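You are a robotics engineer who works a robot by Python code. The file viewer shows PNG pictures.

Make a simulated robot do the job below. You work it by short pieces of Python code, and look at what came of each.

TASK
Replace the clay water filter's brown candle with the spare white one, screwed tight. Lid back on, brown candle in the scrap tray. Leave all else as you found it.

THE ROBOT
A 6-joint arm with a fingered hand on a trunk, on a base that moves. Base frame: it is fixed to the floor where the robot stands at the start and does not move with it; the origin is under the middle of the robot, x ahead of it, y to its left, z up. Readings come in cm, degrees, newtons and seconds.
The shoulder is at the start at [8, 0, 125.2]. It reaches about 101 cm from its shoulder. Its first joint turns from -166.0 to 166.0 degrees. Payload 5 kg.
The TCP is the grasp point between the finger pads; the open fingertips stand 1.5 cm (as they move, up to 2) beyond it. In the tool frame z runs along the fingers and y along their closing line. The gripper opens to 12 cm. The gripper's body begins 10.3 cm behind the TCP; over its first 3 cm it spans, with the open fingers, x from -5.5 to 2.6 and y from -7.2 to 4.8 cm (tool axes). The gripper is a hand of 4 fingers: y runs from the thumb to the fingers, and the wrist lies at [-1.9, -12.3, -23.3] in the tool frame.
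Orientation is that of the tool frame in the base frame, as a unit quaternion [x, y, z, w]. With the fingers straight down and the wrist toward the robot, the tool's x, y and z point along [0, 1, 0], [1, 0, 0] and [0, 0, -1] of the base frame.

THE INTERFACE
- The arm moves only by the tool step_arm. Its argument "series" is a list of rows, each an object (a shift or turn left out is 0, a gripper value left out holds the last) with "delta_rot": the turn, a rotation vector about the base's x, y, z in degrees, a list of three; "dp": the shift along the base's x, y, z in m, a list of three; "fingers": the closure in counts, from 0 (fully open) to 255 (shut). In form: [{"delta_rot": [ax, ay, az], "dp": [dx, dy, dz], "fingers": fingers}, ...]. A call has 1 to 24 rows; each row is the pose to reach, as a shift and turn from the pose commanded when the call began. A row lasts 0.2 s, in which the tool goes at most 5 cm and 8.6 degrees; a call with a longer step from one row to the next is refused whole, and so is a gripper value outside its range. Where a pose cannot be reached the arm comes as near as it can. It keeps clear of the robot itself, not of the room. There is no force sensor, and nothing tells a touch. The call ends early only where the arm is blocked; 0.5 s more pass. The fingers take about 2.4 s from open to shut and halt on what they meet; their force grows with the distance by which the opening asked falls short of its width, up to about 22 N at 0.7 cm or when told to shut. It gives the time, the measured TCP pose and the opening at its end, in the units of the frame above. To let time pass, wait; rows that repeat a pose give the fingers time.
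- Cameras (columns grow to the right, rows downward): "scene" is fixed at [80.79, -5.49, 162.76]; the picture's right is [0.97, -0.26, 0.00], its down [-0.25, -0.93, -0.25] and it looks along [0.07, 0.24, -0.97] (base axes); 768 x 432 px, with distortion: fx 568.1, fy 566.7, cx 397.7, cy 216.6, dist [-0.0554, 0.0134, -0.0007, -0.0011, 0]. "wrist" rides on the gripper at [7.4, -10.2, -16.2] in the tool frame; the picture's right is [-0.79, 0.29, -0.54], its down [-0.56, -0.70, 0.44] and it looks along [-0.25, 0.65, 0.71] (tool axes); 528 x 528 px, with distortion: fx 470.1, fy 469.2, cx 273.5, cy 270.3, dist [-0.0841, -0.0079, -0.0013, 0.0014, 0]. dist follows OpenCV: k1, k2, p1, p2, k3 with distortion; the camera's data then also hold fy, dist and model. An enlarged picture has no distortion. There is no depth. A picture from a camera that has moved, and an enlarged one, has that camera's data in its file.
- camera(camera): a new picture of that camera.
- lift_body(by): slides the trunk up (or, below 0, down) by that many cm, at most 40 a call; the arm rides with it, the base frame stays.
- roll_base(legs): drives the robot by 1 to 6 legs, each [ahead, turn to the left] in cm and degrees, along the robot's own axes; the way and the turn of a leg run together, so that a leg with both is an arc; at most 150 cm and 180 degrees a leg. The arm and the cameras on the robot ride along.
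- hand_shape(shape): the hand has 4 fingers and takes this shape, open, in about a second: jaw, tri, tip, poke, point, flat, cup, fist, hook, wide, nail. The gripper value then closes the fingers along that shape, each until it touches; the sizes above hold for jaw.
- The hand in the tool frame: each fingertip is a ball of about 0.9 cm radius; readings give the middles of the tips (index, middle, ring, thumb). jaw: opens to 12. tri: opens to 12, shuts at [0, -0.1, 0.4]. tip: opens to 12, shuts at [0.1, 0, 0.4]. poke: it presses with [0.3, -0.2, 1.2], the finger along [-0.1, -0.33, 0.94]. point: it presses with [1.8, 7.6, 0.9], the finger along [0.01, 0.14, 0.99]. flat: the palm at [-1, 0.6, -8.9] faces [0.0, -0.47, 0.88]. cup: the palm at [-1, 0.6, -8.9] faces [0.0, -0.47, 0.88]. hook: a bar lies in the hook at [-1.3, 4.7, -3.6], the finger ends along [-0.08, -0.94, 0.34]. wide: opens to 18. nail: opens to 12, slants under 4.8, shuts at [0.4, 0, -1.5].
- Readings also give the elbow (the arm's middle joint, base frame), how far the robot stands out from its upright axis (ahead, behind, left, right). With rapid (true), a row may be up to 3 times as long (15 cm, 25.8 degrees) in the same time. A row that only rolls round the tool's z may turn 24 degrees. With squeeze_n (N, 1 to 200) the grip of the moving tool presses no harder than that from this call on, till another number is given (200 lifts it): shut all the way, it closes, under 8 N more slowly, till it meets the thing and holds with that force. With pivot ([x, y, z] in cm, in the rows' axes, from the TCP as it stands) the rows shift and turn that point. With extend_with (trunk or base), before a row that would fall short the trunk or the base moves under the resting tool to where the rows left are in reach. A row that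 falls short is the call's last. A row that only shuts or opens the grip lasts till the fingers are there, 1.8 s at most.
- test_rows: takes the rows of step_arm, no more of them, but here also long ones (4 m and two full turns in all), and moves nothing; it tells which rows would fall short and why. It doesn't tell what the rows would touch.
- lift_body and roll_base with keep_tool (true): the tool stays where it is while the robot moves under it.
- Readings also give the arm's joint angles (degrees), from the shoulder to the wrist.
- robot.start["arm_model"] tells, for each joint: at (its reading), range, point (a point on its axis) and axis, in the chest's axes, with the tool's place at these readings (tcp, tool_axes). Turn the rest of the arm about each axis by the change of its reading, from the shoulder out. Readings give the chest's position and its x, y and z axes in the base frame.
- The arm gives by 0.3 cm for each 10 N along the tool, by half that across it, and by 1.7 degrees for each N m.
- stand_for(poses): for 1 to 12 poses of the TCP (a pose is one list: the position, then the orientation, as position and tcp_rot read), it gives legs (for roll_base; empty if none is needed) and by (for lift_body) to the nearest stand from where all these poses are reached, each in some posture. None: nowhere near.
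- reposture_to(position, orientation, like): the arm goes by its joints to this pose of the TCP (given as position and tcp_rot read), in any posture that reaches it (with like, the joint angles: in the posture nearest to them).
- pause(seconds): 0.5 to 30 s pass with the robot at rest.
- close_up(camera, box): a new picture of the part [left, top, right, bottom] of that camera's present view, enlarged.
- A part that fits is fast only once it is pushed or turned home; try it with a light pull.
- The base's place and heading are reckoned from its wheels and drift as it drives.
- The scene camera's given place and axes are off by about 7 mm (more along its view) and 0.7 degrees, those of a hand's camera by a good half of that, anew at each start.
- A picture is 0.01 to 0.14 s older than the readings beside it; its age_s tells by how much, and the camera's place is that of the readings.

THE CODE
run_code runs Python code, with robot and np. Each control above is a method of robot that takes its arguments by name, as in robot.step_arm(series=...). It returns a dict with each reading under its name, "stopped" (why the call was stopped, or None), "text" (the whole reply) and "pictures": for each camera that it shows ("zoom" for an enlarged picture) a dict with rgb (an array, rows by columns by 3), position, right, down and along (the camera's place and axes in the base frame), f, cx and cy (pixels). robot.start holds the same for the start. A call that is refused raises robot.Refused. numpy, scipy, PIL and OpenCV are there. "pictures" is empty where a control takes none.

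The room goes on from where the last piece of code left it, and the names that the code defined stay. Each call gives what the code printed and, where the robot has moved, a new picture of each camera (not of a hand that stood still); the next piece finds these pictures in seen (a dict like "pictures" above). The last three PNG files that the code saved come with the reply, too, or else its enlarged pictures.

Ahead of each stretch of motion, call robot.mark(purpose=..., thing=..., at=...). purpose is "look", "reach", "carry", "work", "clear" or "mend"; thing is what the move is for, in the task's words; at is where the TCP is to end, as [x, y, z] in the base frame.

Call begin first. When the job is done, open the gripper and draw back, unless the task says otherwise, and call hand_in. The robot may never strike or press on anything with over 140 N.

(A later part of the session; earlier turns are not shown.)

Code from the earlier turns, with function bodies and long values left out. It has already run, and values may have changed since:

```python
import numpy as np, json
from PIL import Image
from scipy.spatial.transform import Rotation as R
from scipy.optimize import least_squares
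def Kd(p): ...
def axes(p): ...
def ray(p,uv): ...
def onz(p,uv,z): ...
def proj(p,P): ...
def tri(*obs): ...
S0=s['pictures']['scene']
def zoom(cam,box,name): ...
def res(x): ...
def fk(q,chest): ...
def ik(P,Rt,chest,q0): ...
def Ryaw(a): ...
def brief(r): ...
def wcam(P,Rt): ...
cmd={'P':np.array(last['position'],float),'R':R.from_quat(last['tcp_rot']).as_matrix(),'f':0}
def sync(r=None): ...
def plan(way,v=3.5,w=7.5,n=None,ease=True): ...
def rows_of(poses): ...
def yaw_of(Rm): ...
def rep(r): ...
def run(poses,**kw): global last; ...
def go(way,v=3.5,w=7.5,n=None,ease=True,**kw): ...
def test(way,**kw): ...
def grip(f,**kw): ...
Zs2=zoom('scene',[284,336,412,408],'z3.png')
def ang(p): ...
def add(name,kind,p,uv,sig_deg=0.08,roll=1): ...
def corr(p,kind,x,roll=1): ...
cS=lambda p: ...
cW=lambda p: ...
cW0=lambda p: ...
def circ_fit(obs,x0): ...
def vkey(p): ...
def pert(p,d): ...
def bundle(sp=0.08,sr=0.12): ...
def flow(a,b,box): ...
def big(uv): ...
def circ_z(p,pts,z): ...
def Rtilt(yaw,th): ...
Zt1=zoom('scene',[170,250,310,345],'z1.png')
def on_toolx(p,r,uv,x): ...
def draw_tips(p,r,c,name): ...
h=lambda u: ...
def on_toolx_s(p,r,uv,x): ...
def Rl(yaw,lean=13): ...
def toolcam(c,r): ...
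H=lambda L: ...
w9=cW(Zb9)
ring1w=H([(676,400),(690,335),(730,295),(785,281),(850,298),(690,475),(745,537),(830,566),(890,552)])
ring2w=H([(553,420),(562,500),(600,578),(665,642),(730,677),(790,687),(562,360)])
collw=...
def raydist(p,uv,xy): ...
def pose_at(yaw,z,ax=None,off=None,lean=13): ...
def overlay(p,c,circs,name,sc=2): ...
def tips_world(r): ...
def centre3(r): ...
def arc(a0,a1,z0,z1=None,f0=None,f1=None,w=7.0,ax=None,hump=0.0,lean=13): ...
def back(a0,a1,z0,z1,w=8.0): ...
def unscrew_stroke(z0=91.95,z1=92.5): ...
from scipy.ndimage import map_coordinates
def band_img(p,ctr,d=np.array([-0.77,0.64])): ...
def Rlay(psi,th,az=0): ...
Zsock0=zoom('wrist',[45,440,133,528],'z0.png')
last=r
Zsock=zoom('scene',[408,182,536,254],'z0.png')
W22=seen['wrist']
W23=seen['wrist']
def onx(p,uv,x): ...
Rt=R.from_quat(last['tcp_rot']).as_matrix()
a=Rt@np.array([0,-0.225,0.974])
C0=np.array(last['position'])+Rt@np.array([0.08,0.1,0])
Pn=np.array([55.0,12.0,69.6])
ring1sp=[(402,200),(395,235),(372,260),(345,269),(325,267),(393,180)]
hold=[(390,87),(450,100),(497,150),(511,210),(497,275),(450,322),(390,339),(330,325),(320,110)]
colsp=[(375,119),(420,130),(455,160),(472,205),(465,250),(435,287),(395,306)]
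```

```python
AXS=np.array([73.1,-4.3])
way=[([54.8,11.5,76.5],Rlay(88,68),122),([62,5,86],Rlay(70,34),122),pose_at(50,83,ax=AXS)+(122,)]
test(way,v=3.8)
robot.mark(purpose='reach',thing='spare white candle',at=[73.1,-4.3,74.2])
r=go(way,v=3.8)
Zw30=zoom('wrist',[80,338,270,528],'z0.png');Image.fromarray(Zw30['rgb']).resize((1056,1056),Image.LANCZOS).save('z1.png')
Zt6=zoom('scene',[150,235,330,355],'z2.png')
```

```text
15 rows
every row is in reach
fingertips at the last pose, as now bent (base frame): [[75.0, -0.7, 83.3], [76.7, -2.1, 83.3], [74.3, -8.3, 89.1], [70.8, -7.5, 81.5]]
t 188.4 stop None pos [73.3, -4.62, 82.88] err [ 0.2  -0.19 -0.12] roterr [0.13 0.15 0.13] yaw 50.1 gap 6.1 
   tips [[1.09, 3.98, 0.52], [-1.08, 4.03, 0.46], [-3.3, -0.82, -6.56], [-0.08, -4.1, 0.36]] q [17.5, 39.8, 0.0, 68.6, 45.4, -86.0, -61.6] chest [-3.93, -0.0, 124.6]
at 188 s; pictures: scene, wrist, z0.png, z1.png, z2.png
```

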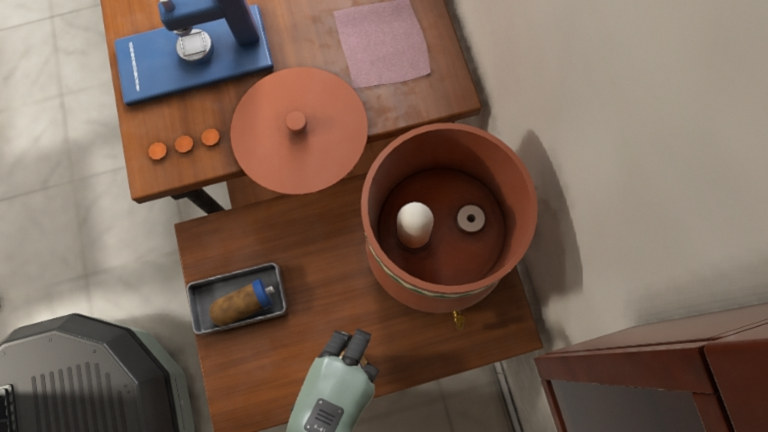

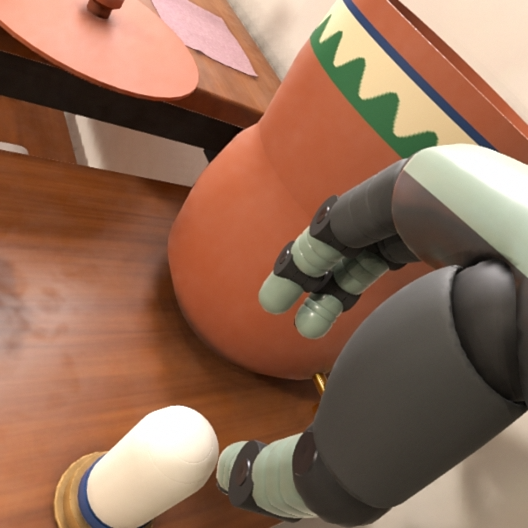

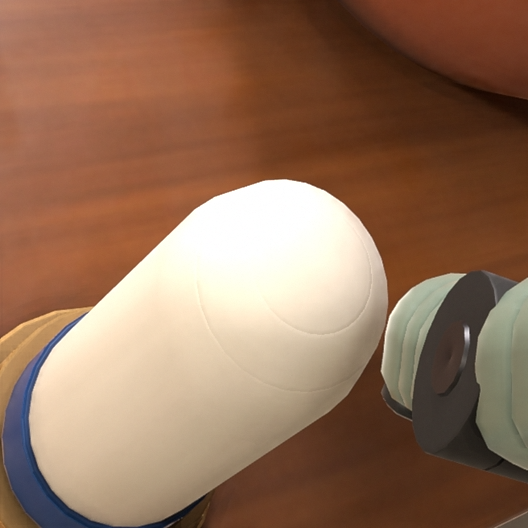

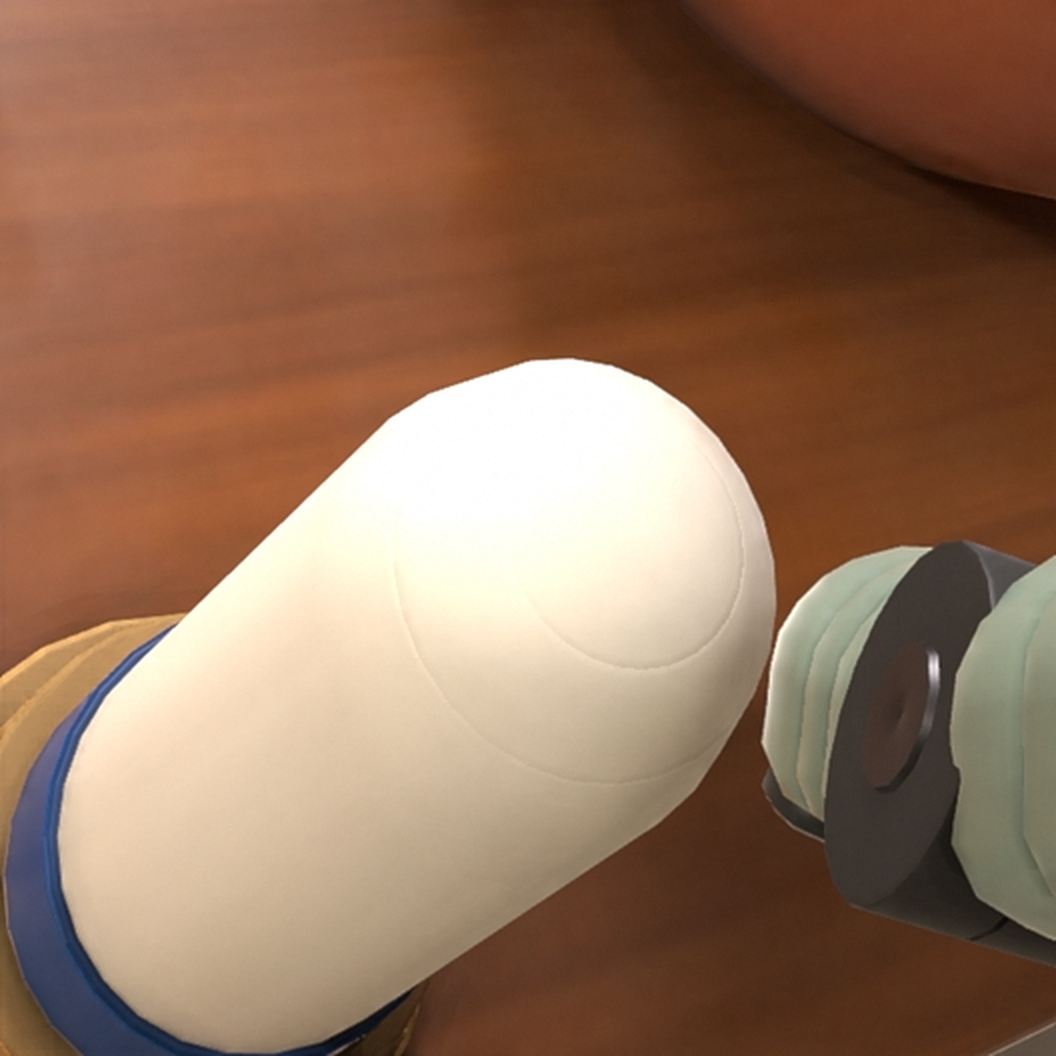

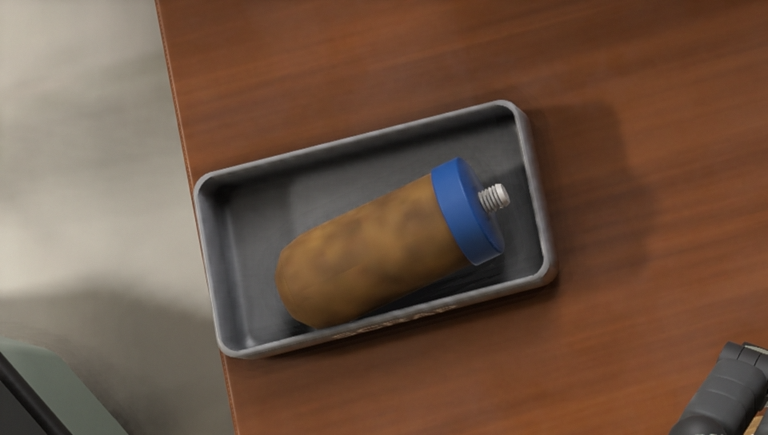

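```python
w30=cW(Zw30);r30=last
r1=H([(527,592),(550,630),(590,658),(640,669),(690,657),(725,622),(742,570),(738,515),(715,465)])
r2_=H([(395,565),(405,620),(430,675),(480,735),(545,772),(615,785),(670,775)])
co=H([(172,626),(125,660),(80,712),(55,780),(44,850),(50,920),(72,980),(110,1030),(410,990),(370,1028)])
sides=H([(190,610),(290,515),(385,422),(420,985),(540,905),(660,822)])
def fit_candle(c,r1,r2,co,sides,x0,extra=None,M=(1.35,8.72,2.12,8.02,2.52,2.39)):
    def res(x):
        out=[]
        for pts,rr,hh in((r1,M[0],M[1]),(r2,M[2],M[3]),(co,M[4],0)):
            out+=[np.hypot(*(onz(c,uv,x[2]+hh)[:2]-x[:2]))-rr for uv in pts]
        out+=[abs(raydist(c,uv,x[:2])[0])-M[5] for uv in sides]
        return out
    o=least_squares(res,x0);return o.x,o.fun
print('brown',fit_candle(w9,ring1w,ring2w,collw,H([(310,525),(410,430),(500,345),(580,905),(700,820),(800,756)]),[97,11.7,84.7]))
print('white',fit_candle(w30,r1,r2_,co,sides,[73,-4.3,67]))
print('ring1',circ_fit([(w30,r1),(cS(Zs2),ring1sp)],[73,-4,75,1.3]))
print('collar',circ_fit([(w30,co),(cS(Zs2),colsp)],[73,-4,67,2.5]))
```

```text
brown (array([97.07, 11.77, 84.7 ]), array([-0.04, -0.03, -0.05, -0.07, -0.06, -0.  , -0.03, -0.02,  0.02,
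       -0.  ,  0.01, -0.01, -0.03, -0.02, -0.02,  0.01,  0.01,  0.01,
        0.02,  0.03,  0.03,  0.  ,  0.02, -0.  ,  0.01,  0.01,  0.02,
        0.03,  0.01, -0.  , -0.  , -0.03, -0.01]))
white (array([73.1 , -4.62, 66.92]), array([-0.07, -0.03, -0.04, -0.06, -0.06, -0.07, -0.07, -0.06, -0.05,
       -0.03, -0.02, -0.02, -0.01, -0.03, -0.02, -0.  ,  0.02, -0.02,
       -0.02, -0.07, -0.04,  0.01,  0.07,  0.11,  0.04,  0.03,  0.  ,
       -0.  ,  0.02,  0.06,  0.04,  0.01]))
ring1 (array([73.11, -4.43, 75.53,  1.34]), array([-0.06,  0.04,  0.08,  0.11,  0.13,  0.12,  0.08,  0.03, -0.03,
       -0.01, -0.18, -0.22, -0.12, -0.01,  0.05]))
collar (array([73.16, -4.5 , 66.67,  2.5 ]), array([-0.02, -0.07, -0.07, -0.11, -0.06,  0.01,  0.09,  0.15,  0.17,
        0.15,  0.2 ,  0.06, -0.02, -0.06, -0.11, -0.18, -0.15]))
at 188 s; pictures: none, as the robot has not moved
```

```python
cmd['P']=cmd['P']+np.array([0.2,-0.1,-0.13])
AXS=np.array([73.12,-4.58])
r=go([pose_at(50,78,ax=AXS)+(124,),pose_at(50,73.85,ax=AXS)+(130,)],v=2.2)
Zw31=zoom('wrist',[130,260,400,530],'z1.png')
overlay(Zw31,cW(Zw31),[(73.1,-4.6,66.9+8.72,1.35),(73.1,-4.6,66.9+8.02,2.12),(73.1,-4.6,66.9,2.52)],'z1.png')
```

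```text
t 190.1 stop None pos [73.11, -4.75, 73.82] err [-0.01 -0.04 -0.03] roterr [0.19 0.01 0.12] yaw 50.1 gap 5.96 
   tips [[1.13, 3.93, 0.56], [-1.16, 3.84, 0.46], [-3.3, -0.82, -6.56], [0.04, -4.03, 0.38]] q [17.7, 38.1, 0.0, 56.5, 47.1, -76.5, -71.9] chest [-3.91, -0.0, 124.6]
Traceback (most recent call last):
  File "code62", line 5, in <module>
    Zw31=zoom('wrist',[130,260,400,530],'z1.png')
  File "code2", line 32, in zoom
    r=robot.close_up(camera=cam,box=box);p=r['pictures']['zoom'];Image.fromarray(p['rgb']).save(name);return p
Refused: 530 is not a number from 0 to 528
at 190 s; pictures: scene, wrist
```

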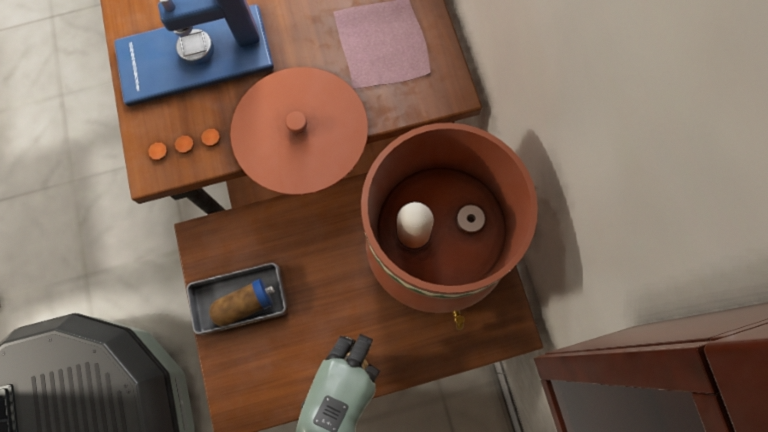

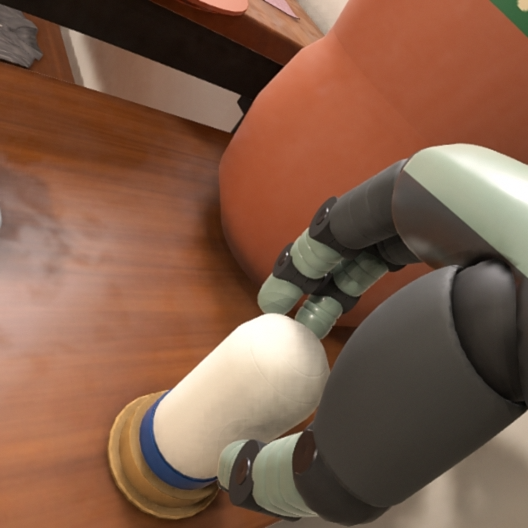

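```python
Zw31=zoom('wrist',[130,260,398,528],'z1.png');r31=last
overlay(Zw31,cW(Zw31),[(73.1,-4.6,66.9+8.72,1.35),(73.1,-4.6,66.9+8.02,2.12),(73.1,-4.6,66.9,2.52)],'z1.png')
P,Rm=cmd['P'],cmd['R']
r=run([(P,Rm,145),(P,Rm,158),(P,Rm,170),(P,Rm,255)]);print(centre3(r))
Zw32=zoom('wrist',[130,260,398,528],'z2.png');r32=last
overlay(Zw32,cW(Zw32),[(73.1,-4.6,66.9+8.72,1.35),(73.1,-4.6,66.9+8.02,2.12),(73.1,-4.6,66.9,2.52)],'z2.png')
```

```text
t 192.0 stop None pos [73.07, -4.75, 73.85] err [-0.05 -0.04  0.  ] roterr [-0.02  0.08  0.11] yaw 50.1 gap 4.05 
   tips [[1.03, 3.0, 0.47], [-1.2, 2.9, 0.35], [-3.24, -0.86, -7.49], [-0.01, -2.9, 0.23]] q [17.6, 38.0, 0.0, 56.7, 46.9, -76.6, -71.8] chest [-3.92, 0.01, 124.6]
(array([73.15, -4.55]), np.float64(2.982115231544914), array([74.06, 74.16, 72.98]))
at 192 s; pictures: scene, wrist, z1.png, z2.png
```

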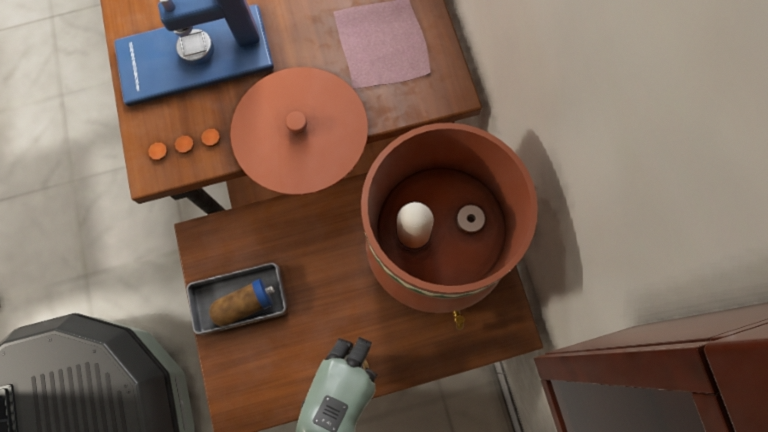

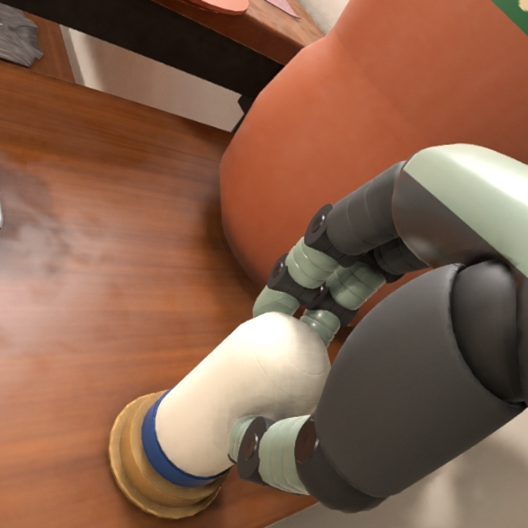

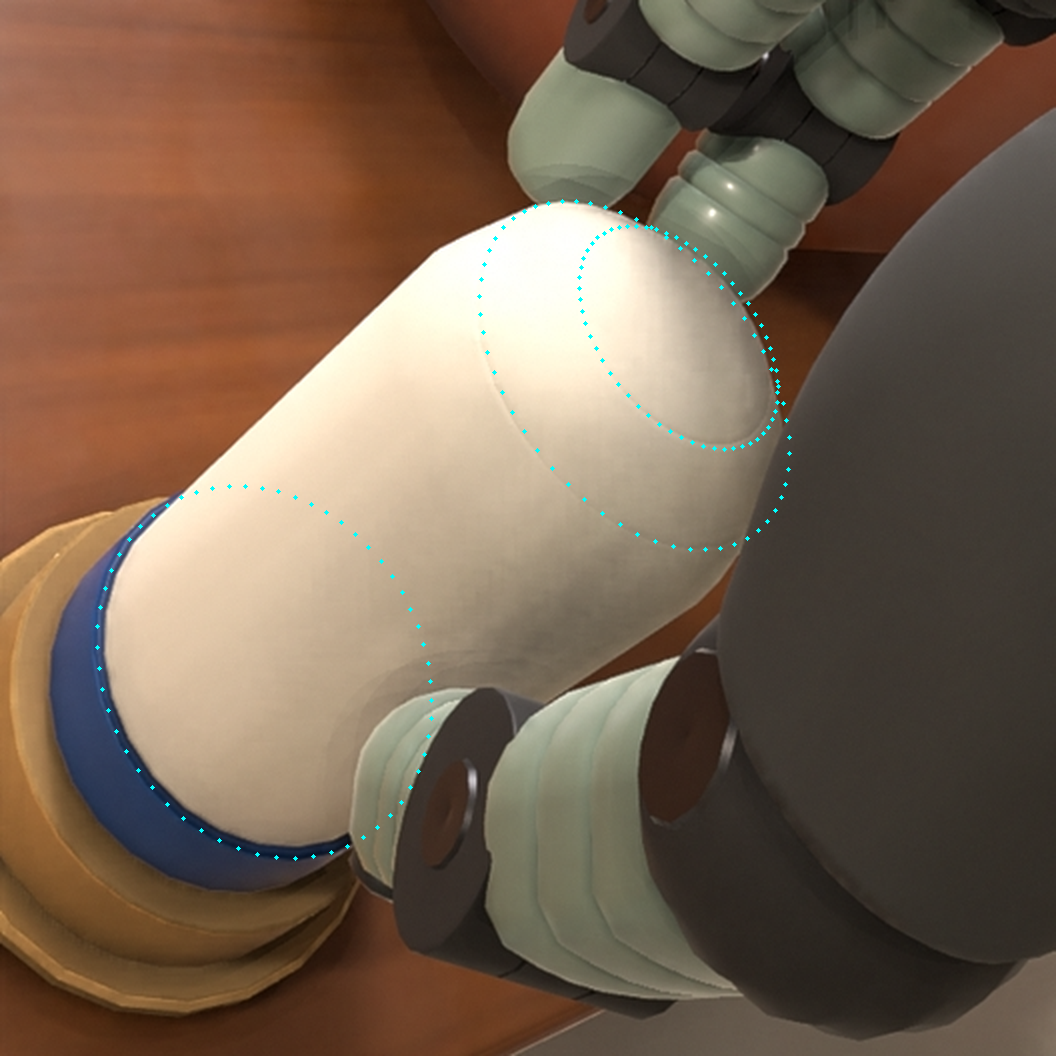

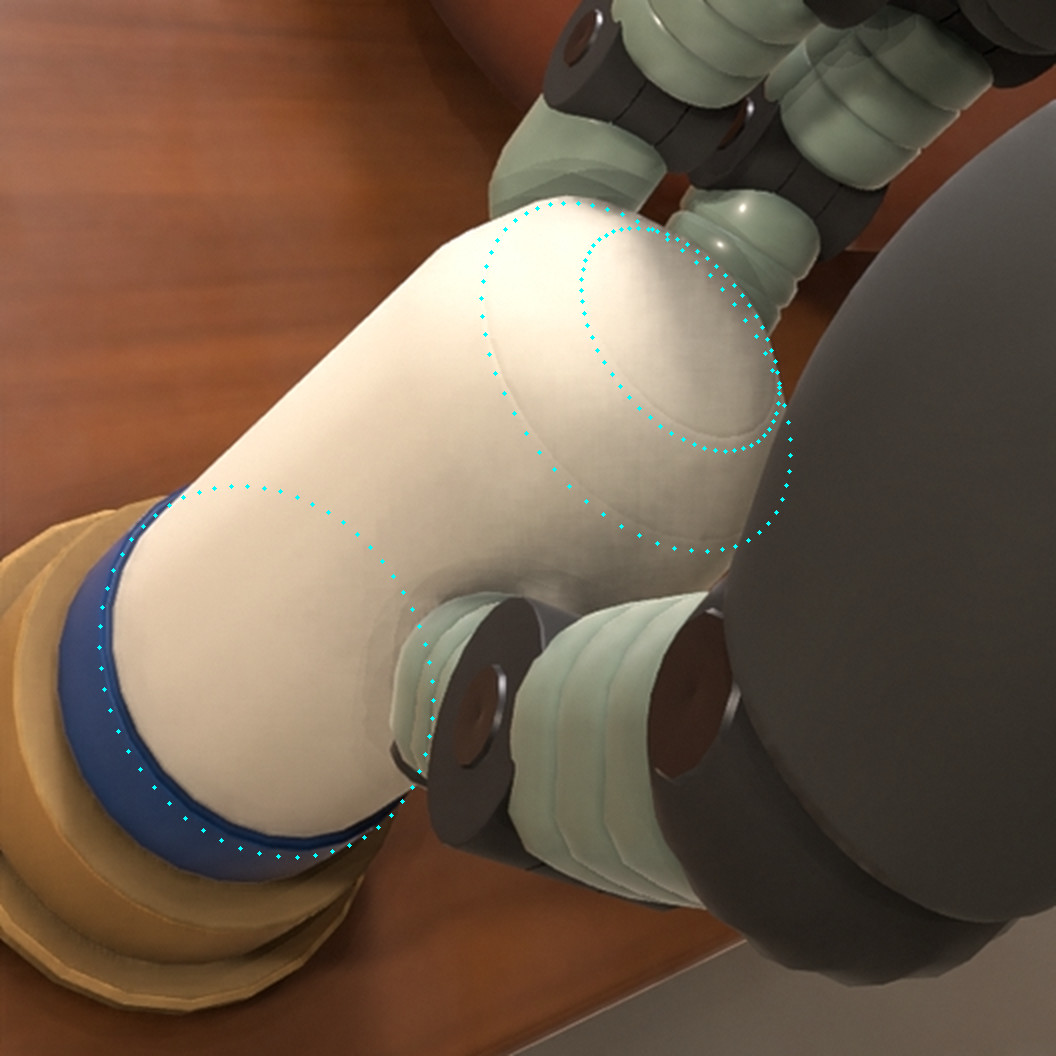

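```python
robot.mark(purpose='carry',thing='spare white candle',at=[97.1,11.7,92.3])
r=go([pose_at(50,79.5,ax=AXS)+(255,)],v=1.6)
Zw33=zoom('wrist',[130,260,398,528],'z1.png');r33=last
```

```text
t 193.6 stop None pos [73.2, -4.75, 79.49] err [ 0.08 -0.04 -0.01] roterr [-0.02  0.08  0.11] yaw 50.1 gap 3.93 
   tips [[1.03, 3.0, 0.47], [-1.2, 2.9, 0.35], [-3.26, -0.47, -7.8], [-0.01, -2.9, 0.23]] q [17.6, 38.6, 0.0, 65.2, 45.8, -82.8, -65.1] chest [-3.89, -0.0, 124.6]
at 194 s; pictures: scene, wrist, z1.png
```

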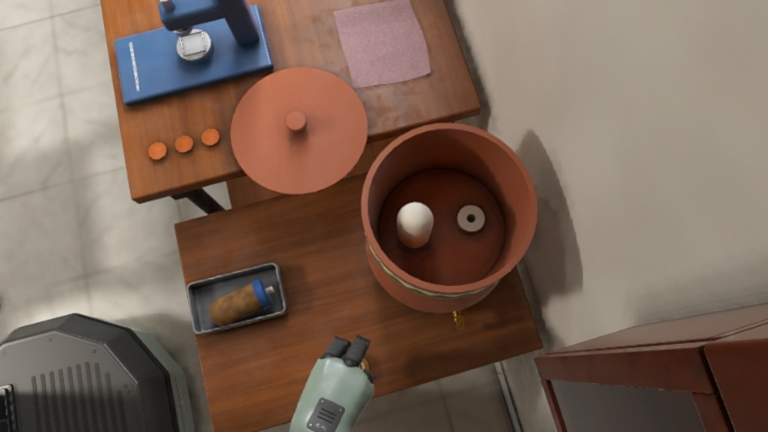

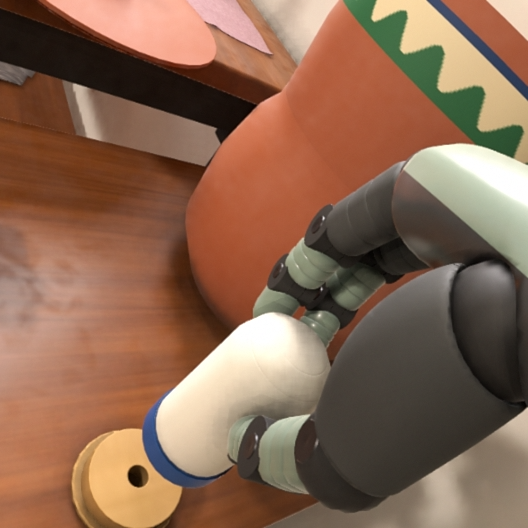

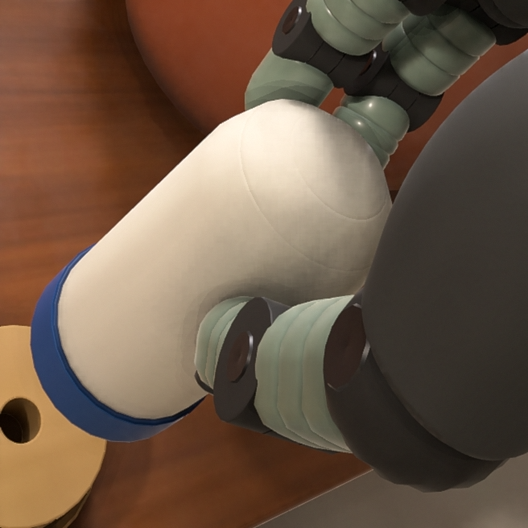

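```python
way=[([74,-2,95],Rl(51),255),([77.3,4.8,105],Rl(53),255),([81.9,11.5,107.5],Rl(55),255)]
test(way,v=3.8)
r=go(way,v=3.8)
if not r['stopped']:
    c0=np.array(r['chest position'])
    r=robot.roll_base(legs=[[15,0]]);last=r;print(r['text']);sync(r)
Zsk=zoom('wrist',[45,440,133,528],'z1.png')
Zcd=zoom('wrist',[130,290,350,510],'z2.png')
```

```text
12 rows
every row is in reach
fingertips at the last pose, as now bent (base frame): [[82.7, 14.7, 107.7], [84.5, 13.3, 107.7], [83.3, 7.8, 115.0], [80.3, 9.3, 106.5]]
t 196.4 stop None pos [81.76, 11.52, 107.44] err [-0.14  0.02 -0.06] roterr [-0.1   0.12  0.36] yaw 55.3 gap 3.91 
   tips [[1.03, 3.0, 0.47], [-1.2, 2.9, 0.35], [-3.26, -0.47, -7.8], [-0.01, -2.9, 0.23]] q [2.7, 66.8, 0.0, 56.5, 40.6, -91.1, -45.2] chest [-3.89, -0.0, 124.6]
time_s: 197.9
position: [96.71, 11.22, 107.65]
tcp_rot: [0.3, 0.947, 0.108, 0.034]
finger_gap: 3.91
shape: tri
fingertips: [[1.03, 3.0, 0.47], [-1.2, 2.9, 0.35], [-3.26, -0.47, -7.8], [-0.01, -2.9, 0.23]]
joint angles: [2.7, 66.7, 0.0, 56.8, 40.6, -91.1, -45.1]
elbow: [58.06, -2.38, 111.79]
trunk travel left (down, up): [-52.5, 31.5]
robot x, y, heading: [11.41, -0.04, -0.8]
stands out: [90.9, 29.6, 33.8, 33.8]
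chest position: [11.18, 0.0, 124.54]
chest axes: [[1.0, -0.0097, 0.0015], [0.0097, 1.0, 0.0], [-0.0015, 0.0, 1.0]]
at 198 s; pictures: scene, wrist, z1.png, z2.png
```

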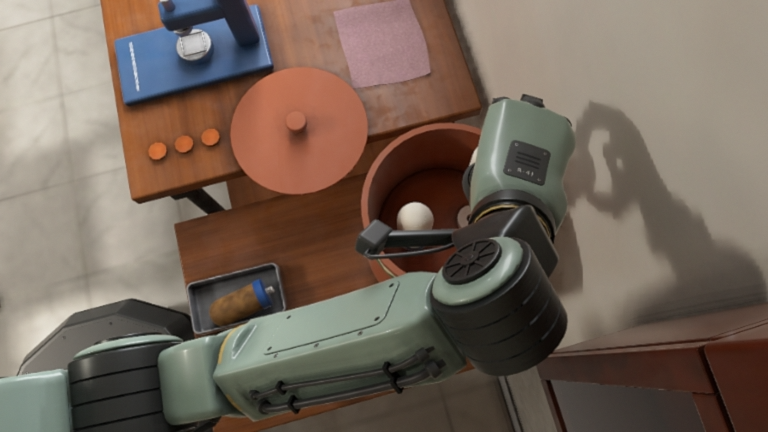

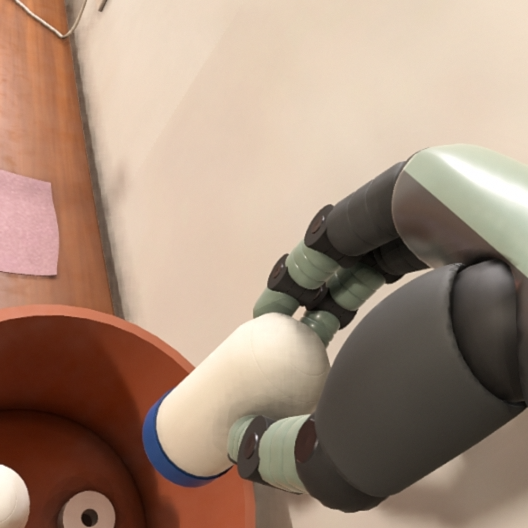

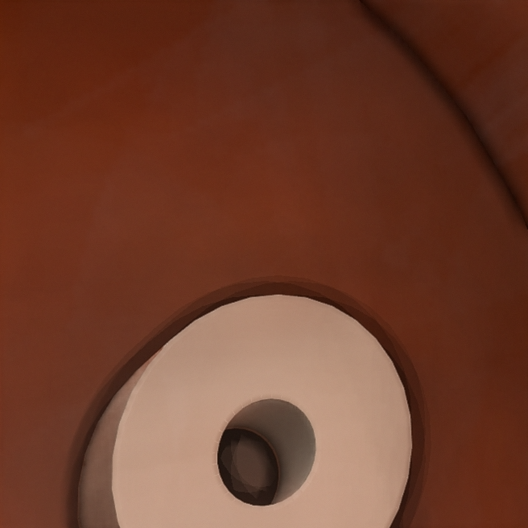

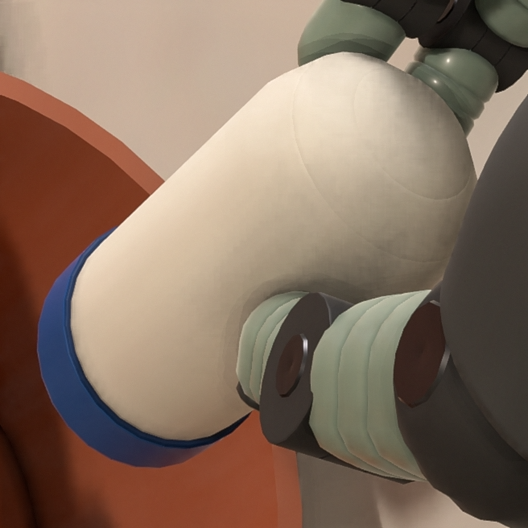

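```python
W40=seen['wrist'];r40=last
Ztop=zoom('wrist',[225,295,345,415],'z0.png');Zcol=zoom('wrist',[132,380,252,500],'z0.png')
def edge_pts(p,U,N,score,half=10,sig=1.2):
    from scipy.ndimage import gaussian_filter
    img=gaussian_filter(score(p['rgb'].astype(float)),sig);out=[];keep=[]
    ss=np.arange(-half,half+.01,0.25)
    for u,n in zip(U,N):
        pts=u[None]+ss[:,None]*n[None]
        if pts.min()<2 or pts[:,0].max()>img.shape[1]-3 or pts[:,1].max()>img.shape[0]-3: continue
        prof=map_coordinates(img,[pts[:,1],pts[:,0]],order=3);g=np.gradient(prof)
        i=np.argmax(g)
        if 1<i<len(ss)-2: out.append(pts[i])
    return np.array(out)
def normals(U,inside):
    T=np.gradient(U,axis=0);N=np.c_[T[:,1],-T[:,0]];N/=np.linalg.norm(N,axis=1)[:,None]
    return N*np.sign(((U-inside)*N).sum(1))[:,None]
def dense(L,n=30):
    L=np.array(L,float);d=np.r_[0,np.cumsum(np.linalg.norm(np.diff(L,axis=0),axis=1))]
    from scipy.interpolate import CubicSpline
    return CubicSpline(d,L)(np.linspace(0,d[-1],n))
lum=lambda a:a.sum(2)/3
# socket: top outline and hole, in the old and the present picture
def socket_fit(p,c,outer,hole,ctr,z):
    U=dense(outer,30);Eo=edge_pts(p,U,normals(U,np.array(ctr)),lambda a:-lum(a),half=6)
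    U=dense(hole,24);Eh=edge_pts(p,U,normals(U,np.array(ctr)),lum,half=5)
    return circ_z(c,Eo,z),circ_z(c,Eh,z)
out0=[(175,356),(225,319),(285,303),(345,318),(395,365),(418,430),(417,500)];hole0=[(325,460),(310,497),(275,514),(242,502),(228,468),(238,432)]
out1=[(163,346),(215,310),(277,295),(337,310),(387,357),(410,422),(408,490)];hole1=[(316,450),(301,488),(266,506),(232,494),(218,460),(228,424)]
for z in (83.3,83.5,83.7):
    print(z,'old',socket_fit(Zsock0,cW(Zsock0),out0,hole0,(277,460),z));print(z,'now',socket_fit(Zsk,cW(Zsk),out1,hole1,(267,452),z))
    print(z,'scene',socket_fit(Zsock,cS(Zsock),[(297,200),(325,157),(377,140),(430,158),(458,205),(450,258),(410,291),(360,296)],[(404,220),(394,239),(375,244),(357,236),(351,215),(358,201)],(378,218),z))
Image.fromarray(Ztop['rgb']).resize((1056,1056),Image.LANCZOS).save('z1.png');Image.fromarray(Zcol['rgb']).resize((1056,1056),Image.LANCZOS).save('z2.png')
Image.fromarray(Zw31['rgb']).resize((1056,1056),Image.LANCZOS).save('z3.png')
```

```text
83.3 old ((array([97.33, 11.71,  2.  ]), np.float64(0.006277316837680846)), (array([97.33, 11.71,  0.66]), np.float64(0.0027701361064307317)))
83.3 now ((array([97.29, 11.29,  2.  ]), np.float64(0.009321083660785323)), (array([97.3 , 11.29,  0.66]), np.float64(0.0015842765492101174)))
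83.3 scene ((array([97.23, 11.77,  1.99]), np.float64(0.018509855322678348)), (array([97.23, 11.77,  0.65]), np.float64(0.004182760695302101)))
83.5 old ((array([97.26, 11.68,  1.99]), np.float64(0.00624425659216743)), (array([97.26, 11.68,  0.66]), np.float64(0.0027555468521709425)))
83.5 now ((array([97.22, 11.25,  1.99]), np.float64(0.00927153613927123)), (array([97.22, 11.26,  0.65]), np.float64(0.0015758551067617255)))
83.5 scene ((array([97.19, 11.73,  1.98]), np.float64(0.018463714938987685)), (array([97.19, 11.72,  0.65]), np.float64(0.004172334131418598)))
83.7 old ((array([97.18, 11.65,  1.98]), np.float64(0.0062111963500655065)), (array([97.18, 11.65,  0.65]), np.float64(0.0027409575980420486)))
83.7 now ((array([97.14, 11.22,  1.98]), np.float64(0.009221988626853861)), (array([97.14, 11.22,  0.65]), np.float64(0.0015674336641523512)))
83.7 scene ((array([97.15, 11.68,  1.98]), np.float64(0.018417574554872695)), (array([97.15, 11.68,  0.65]), np.float64(0.0041619075675976)))
at 198 s; pictures: z1.png, z2.png, z3.png
```

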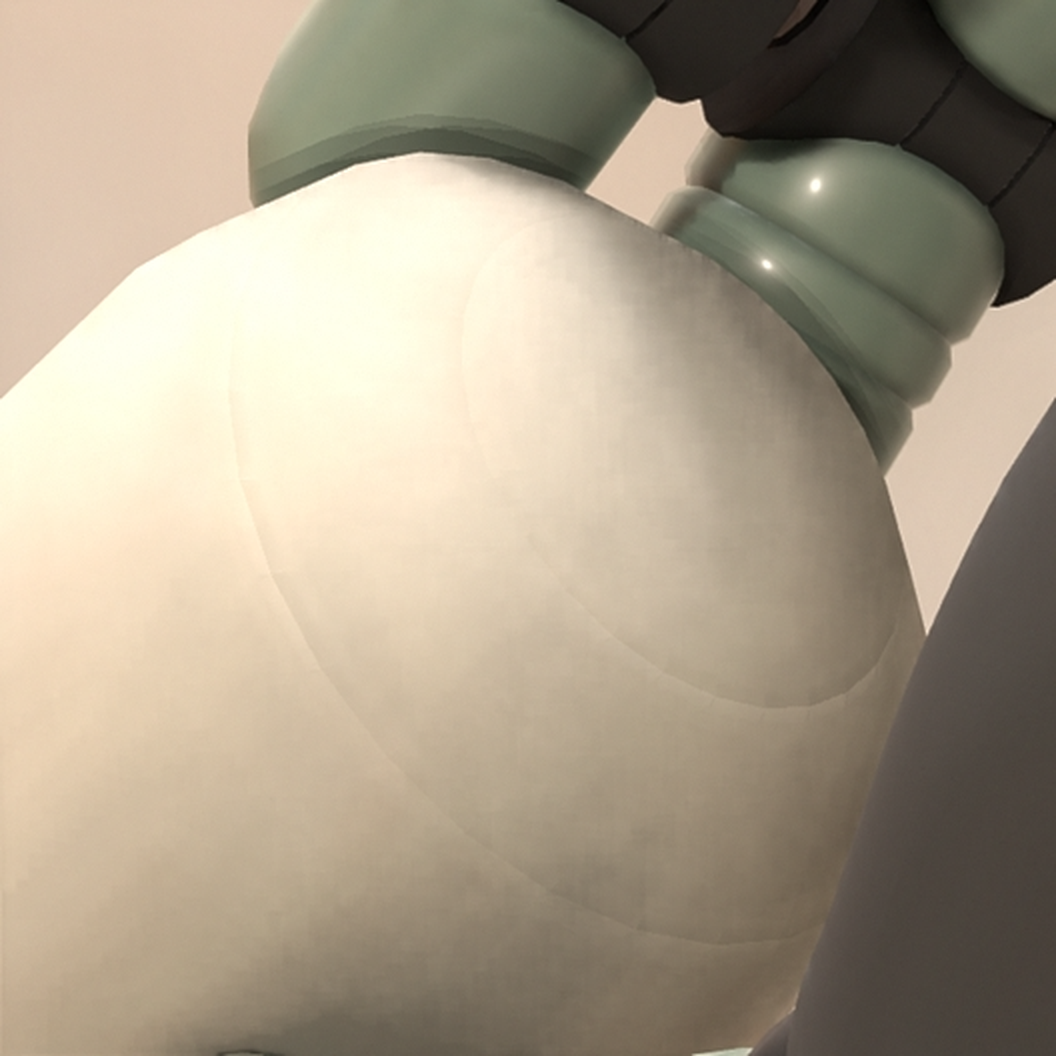

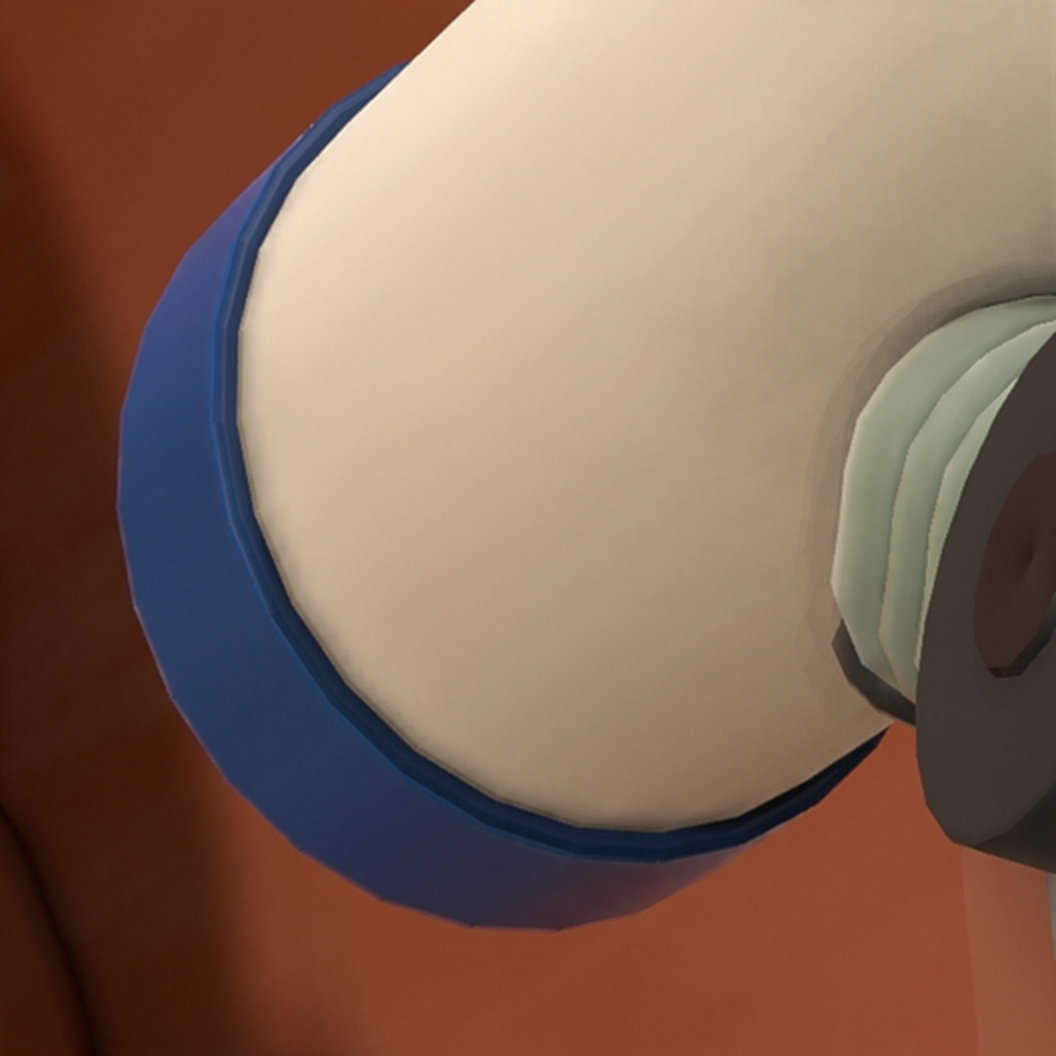

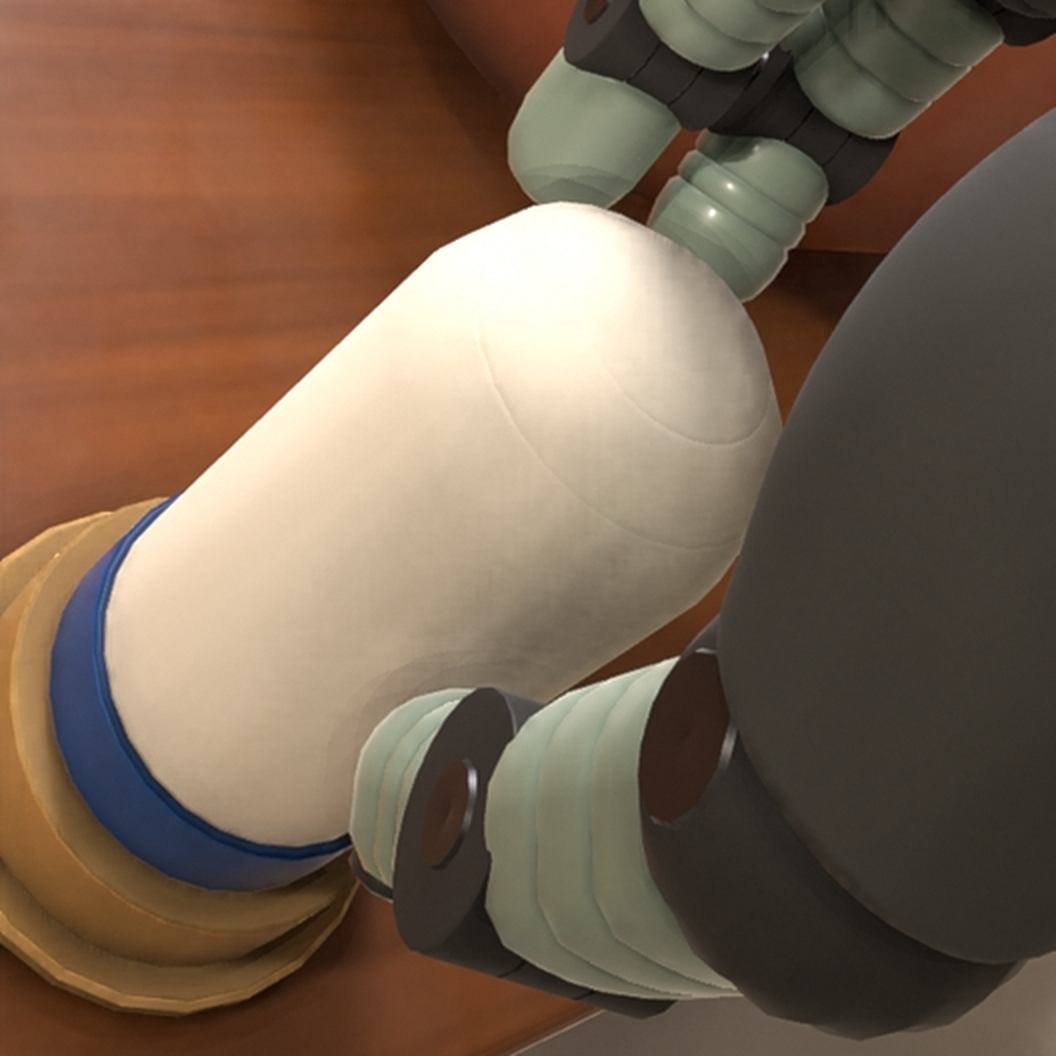

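```python
blue=lambda a:a[...,0]-a[...,2]      # rises when leaving blue
def E(p,L,inside,score,n=30,half=5):
    U=dense(H(L),n) if len(L)>2 else np.linspace(*np.array(H(L)),n)
    return edge_pts(p,U,normals(U,np.array(inside)/2),score,half=half)
def ridge(p,L,n=24,half=4):
    from scipy.ndimage import gaussian_filter
    U=dense(H(L),n);N=normals(U,U.mean(0));g=lum(p['rgb'].astype(float));img=gaussian_filter(g,0.9)-gaussian_filter(g,3);out=[]
    T=np.c_[-N[:,1],N[:,0]];ss=np.arange(-half,half+.01,0.25)
    for u,nn,t in zip(U,N,T):
        prof=sum(map_coordinates(img,(u[None]+ss[:,None]*nn+k*t)[:,::-1].T,order=1) for k in range(-3,4))
        out.append(u+ss[np.argmin(prof)]*nn)
    return np.array(out)
neg=lambda a:-lum(a)
F31=dict(A=(Zw31,E(Zw31,[(68,600),(52,660),(55,735),(95,810),(160,868),(240,891),(285,882)],(250,680),blue,half=3)),
 B=(Zw31,E(Zw31,[(135,548),(110,600),(106,670),(130,745),(185,808),(250,840),(320,843)],(280,650),neg,half=3)),
 S=(Zw31,np.r_[E(Zw31,[(195,482),(420,267)],(450,500),neg,half=3),E(Zw31,[(570,688),(680,614)],(450,500),neg,12,half=3)]),
 R2=(Zw31,ridge(Zw31,[(482,340),(495,385),(530,447),(590,508),(650,541),(705,549)],half=2.5)),
 R1=(Zw31,ridge(Zw31,[(630,398),(670,428),(715,444),(750,436),(766,412)],half=2.5)))
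F30=dict(A=(Zw30,E(Zw30,[(28,775),(8,850),(8,930),(30,1000),(60,1045)],(250,850),blue,half=3)),
 B=(Zw30,E(Zw30,[(110,692),(75,755),(58,830),(66,910),(100,985),(160,1037)],(280,850),neg,half=3)),
 S=(Zw30,np.r_[E(Zw30,[(200,602),(375,433)],(450,700),neg,half=3),E(Zw30,[(430,978),(645,832)],(450,700),neg,half=3)]),
 R2=(Zw30,ridge(Zw30,[(395,565),(405,620),(430,675),(480,735),(545,772),(615,785),(670,775)],half=2.5)),
 R1=(Zw30,ridge(Zw30,[(527,592),(550,630),(590,658),(640,669),(690,657),(725,622),(742,570)],half=2.5)))
def feats_now(Ztop,Zcol,Zcd):
    return dict(A=(Zcol,E(Zcol,[(175,278),(130,385),(118,500),(150,645),(230,780),(380,897),(520,929),(640,912)],(550,480),blue,40,half=6)),
 B=(Zcol,E(Zcol,[(285,200),(245,310),(242,450),(290,600),(390,740),(520,815),(660,831),(770,795)],(600,450),neg,40,half=6)),
 S=(Zcd,np.r_[E(Zcd,[(245,443),(510,190)],(550,450),neg,half=4)]),
 R2=(Ztop,ridge(Ztop,[(232,390),(243,485),(290,610),(380,750),(500,858),(620,922),(730,944),(800,938)])),
 R1=(Ztop,ridge(Ztop,[(530,535),(600,628),(690,687),(780,708),(850,692),(888,650)])))
Fn=feats_now(Ztop,Zcol,Zcd)
def cand_res(F,O,a,sh,r=None):
    # O: centre of the collar top, a: unit axis (up); residuals in cm
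    out=[];shape=dict(A=(sh[0],sh[1]),B=(sh[2],0),R2=(sh[3],sh[4]),R1=(sh[5],sh[6]))
    for k,(p,pts) in F.items():
        c=cW(p);o=c['position'];A=axes(c);V=np.c_[(pts[:,0]-c['cx'])/c['f'],(pts[:,1]-c['cy'])/c['f'],np.ones(len(pts))]@A
        if k=='S':
            n=np.cross(V,a);n/=np.linalg.norm(n,axis=1)[:,None];out+=list(np.abs(n@(O-o))-sh[2])
        else:
            rr,hh=shape[k];Cc=O+a*hh;Q=o+V*(((Cc-o)@a)/(V@a))[:,None];out+=list((np.linalg.norm(Q-Cc,axis=1)-rr)*(1 if k in 'AB' else 0.5))
    return np.array(out)
def ax_of(t): v=np.array([np.radians(t[0]),np.radians(t[1]),1.]);return v/np.linalg.norm(v)
def joint(x):
    sh=x[:7];O1=x[7:10];O0=x[10:13];On=x[13:16]
    return np.r_[cand_res(F31,O1,ax_of(x[18:20]),sh)/0.02,cand_res(F30,O0,ax_of(x[20:22]),sh)/0.02,cand_res(Fn,On,ax_of(x[16:18]),sh)/0.02,(O1-O0)/0.1,x[18:22]/0.15,(sh[2]-2.39)/0.02,(O1-[73.12,-4.6,66.88])/0.1]
x0=np.r_[2.52,-1.16,2.39,2.12,8.02,1.35,8.72,73.1,-4.6,66.9,73.1,-4.6,66.9,96.7,11.3,100.8,0,0,0,0,0,0]
o=least_squares(joint,x0,loss='soft_l1');X=o.x;sd=np.sqrt(np.diag(np.linalg.inv(o.jac.T@o.jac)))
print('shape',X[:7]);print('holder',X[7:13],X[18:22]);print('now',X[13:18],'+-',sd[13:18],'rms',np.sqrt(np.mean(o.fun**2))*0.02)
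SH=X[:7];On=X[13:16];an=ax_of(X[16:18]);print('tcp',last['position'],'stem tip',On-an*2.4,'at grip',On+an*7,centre3(last))
```

```text
shape [ 2.55 -1.32  2.42  2.09  7.96  1.27  8.64]
holder [73.07 -4.56 66.96 73.21 -4.59 66.88] [-0.04 -0.05 -0.28  0.09]
now [ 96.9   11.42 100.7   -0.91  -0.13] +- [0.07 0.03 0.1  0.17 0.12] rms 0.005500784489426821
tcp [96.71, 11.22, 107.65] stem tip [96.94 11.42 98.3 ] at grip [ 96.79  11.4  107.7 ] (array([96.77, 11.43]), np.float64(2.981419408188464), array([107.87, 107.96, 106.77]))
at 198 s; pictures: none, as the robot has not moved
```

```python
STEM=2.55   # collar top to stem tip
def move_candle(O,a,tip_to,frac=1.0):
    """commanded pose that puts the stem tip at tip_to with the axis upright"""
    tip=O-a*STEM;rv=np.cross(a,[0,0,1.]);Rr=R.from_rotvec(rv*frac).as_matrix()
    return np.array(tip_to)+Rr@(cmd['P']-tip),Rr@cmd['R']
SK=np.array([97.25,11.26,83.42])
P1,R1=move_candle(On,an,SK+[0,0,8]);P2,R2=move_candle(On,an,SK+[0,0,0.7])
print(P1,P2)
r=go([(P1,R1,255),(P2,R2,255)],v=2.0)
r41=last
Ztop=zoom('wrist',[225,295,345,415],'z0.png');Zcd=zoom('wrist',[130,290,350,510],'z0.png');Zcol=zoom('wrist',[132,380,252,500],'z0.png')
Zbo=zoom('wrist',[110,408,230,528],'z0.png');Image.fromarray(Zbo['rgb']).resize((1056,1056),Image.LANCZOS).save('z1.png')
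Zsc=zoom('scene',[408,182,536,254],'z2.png')
```

```text
[ 97.17  11.08 100.92] [97.17 11.08 93.62]
t 200.4 stop None pos [97.28, 11.14, 93.48] err [ 0.11  0.06 -0.14] roterr [-0.15  0.13  0.11] yaw 54.8 gap 3.91 
   tips [[1.03, 3.0, 0.47], [-1.2, 2.9, 0.35], [-3.26, -0.47, -7.8], [-0.01, -2.9, 0.23]] q [2.6, 58.5, 0.0, 50.0, 40.9, -80.4, -54.4] chest [11.26, -0.03, 124.61]
at 200 s; pictures: scene, wrist, z0.png, z1.png, z2.png
```

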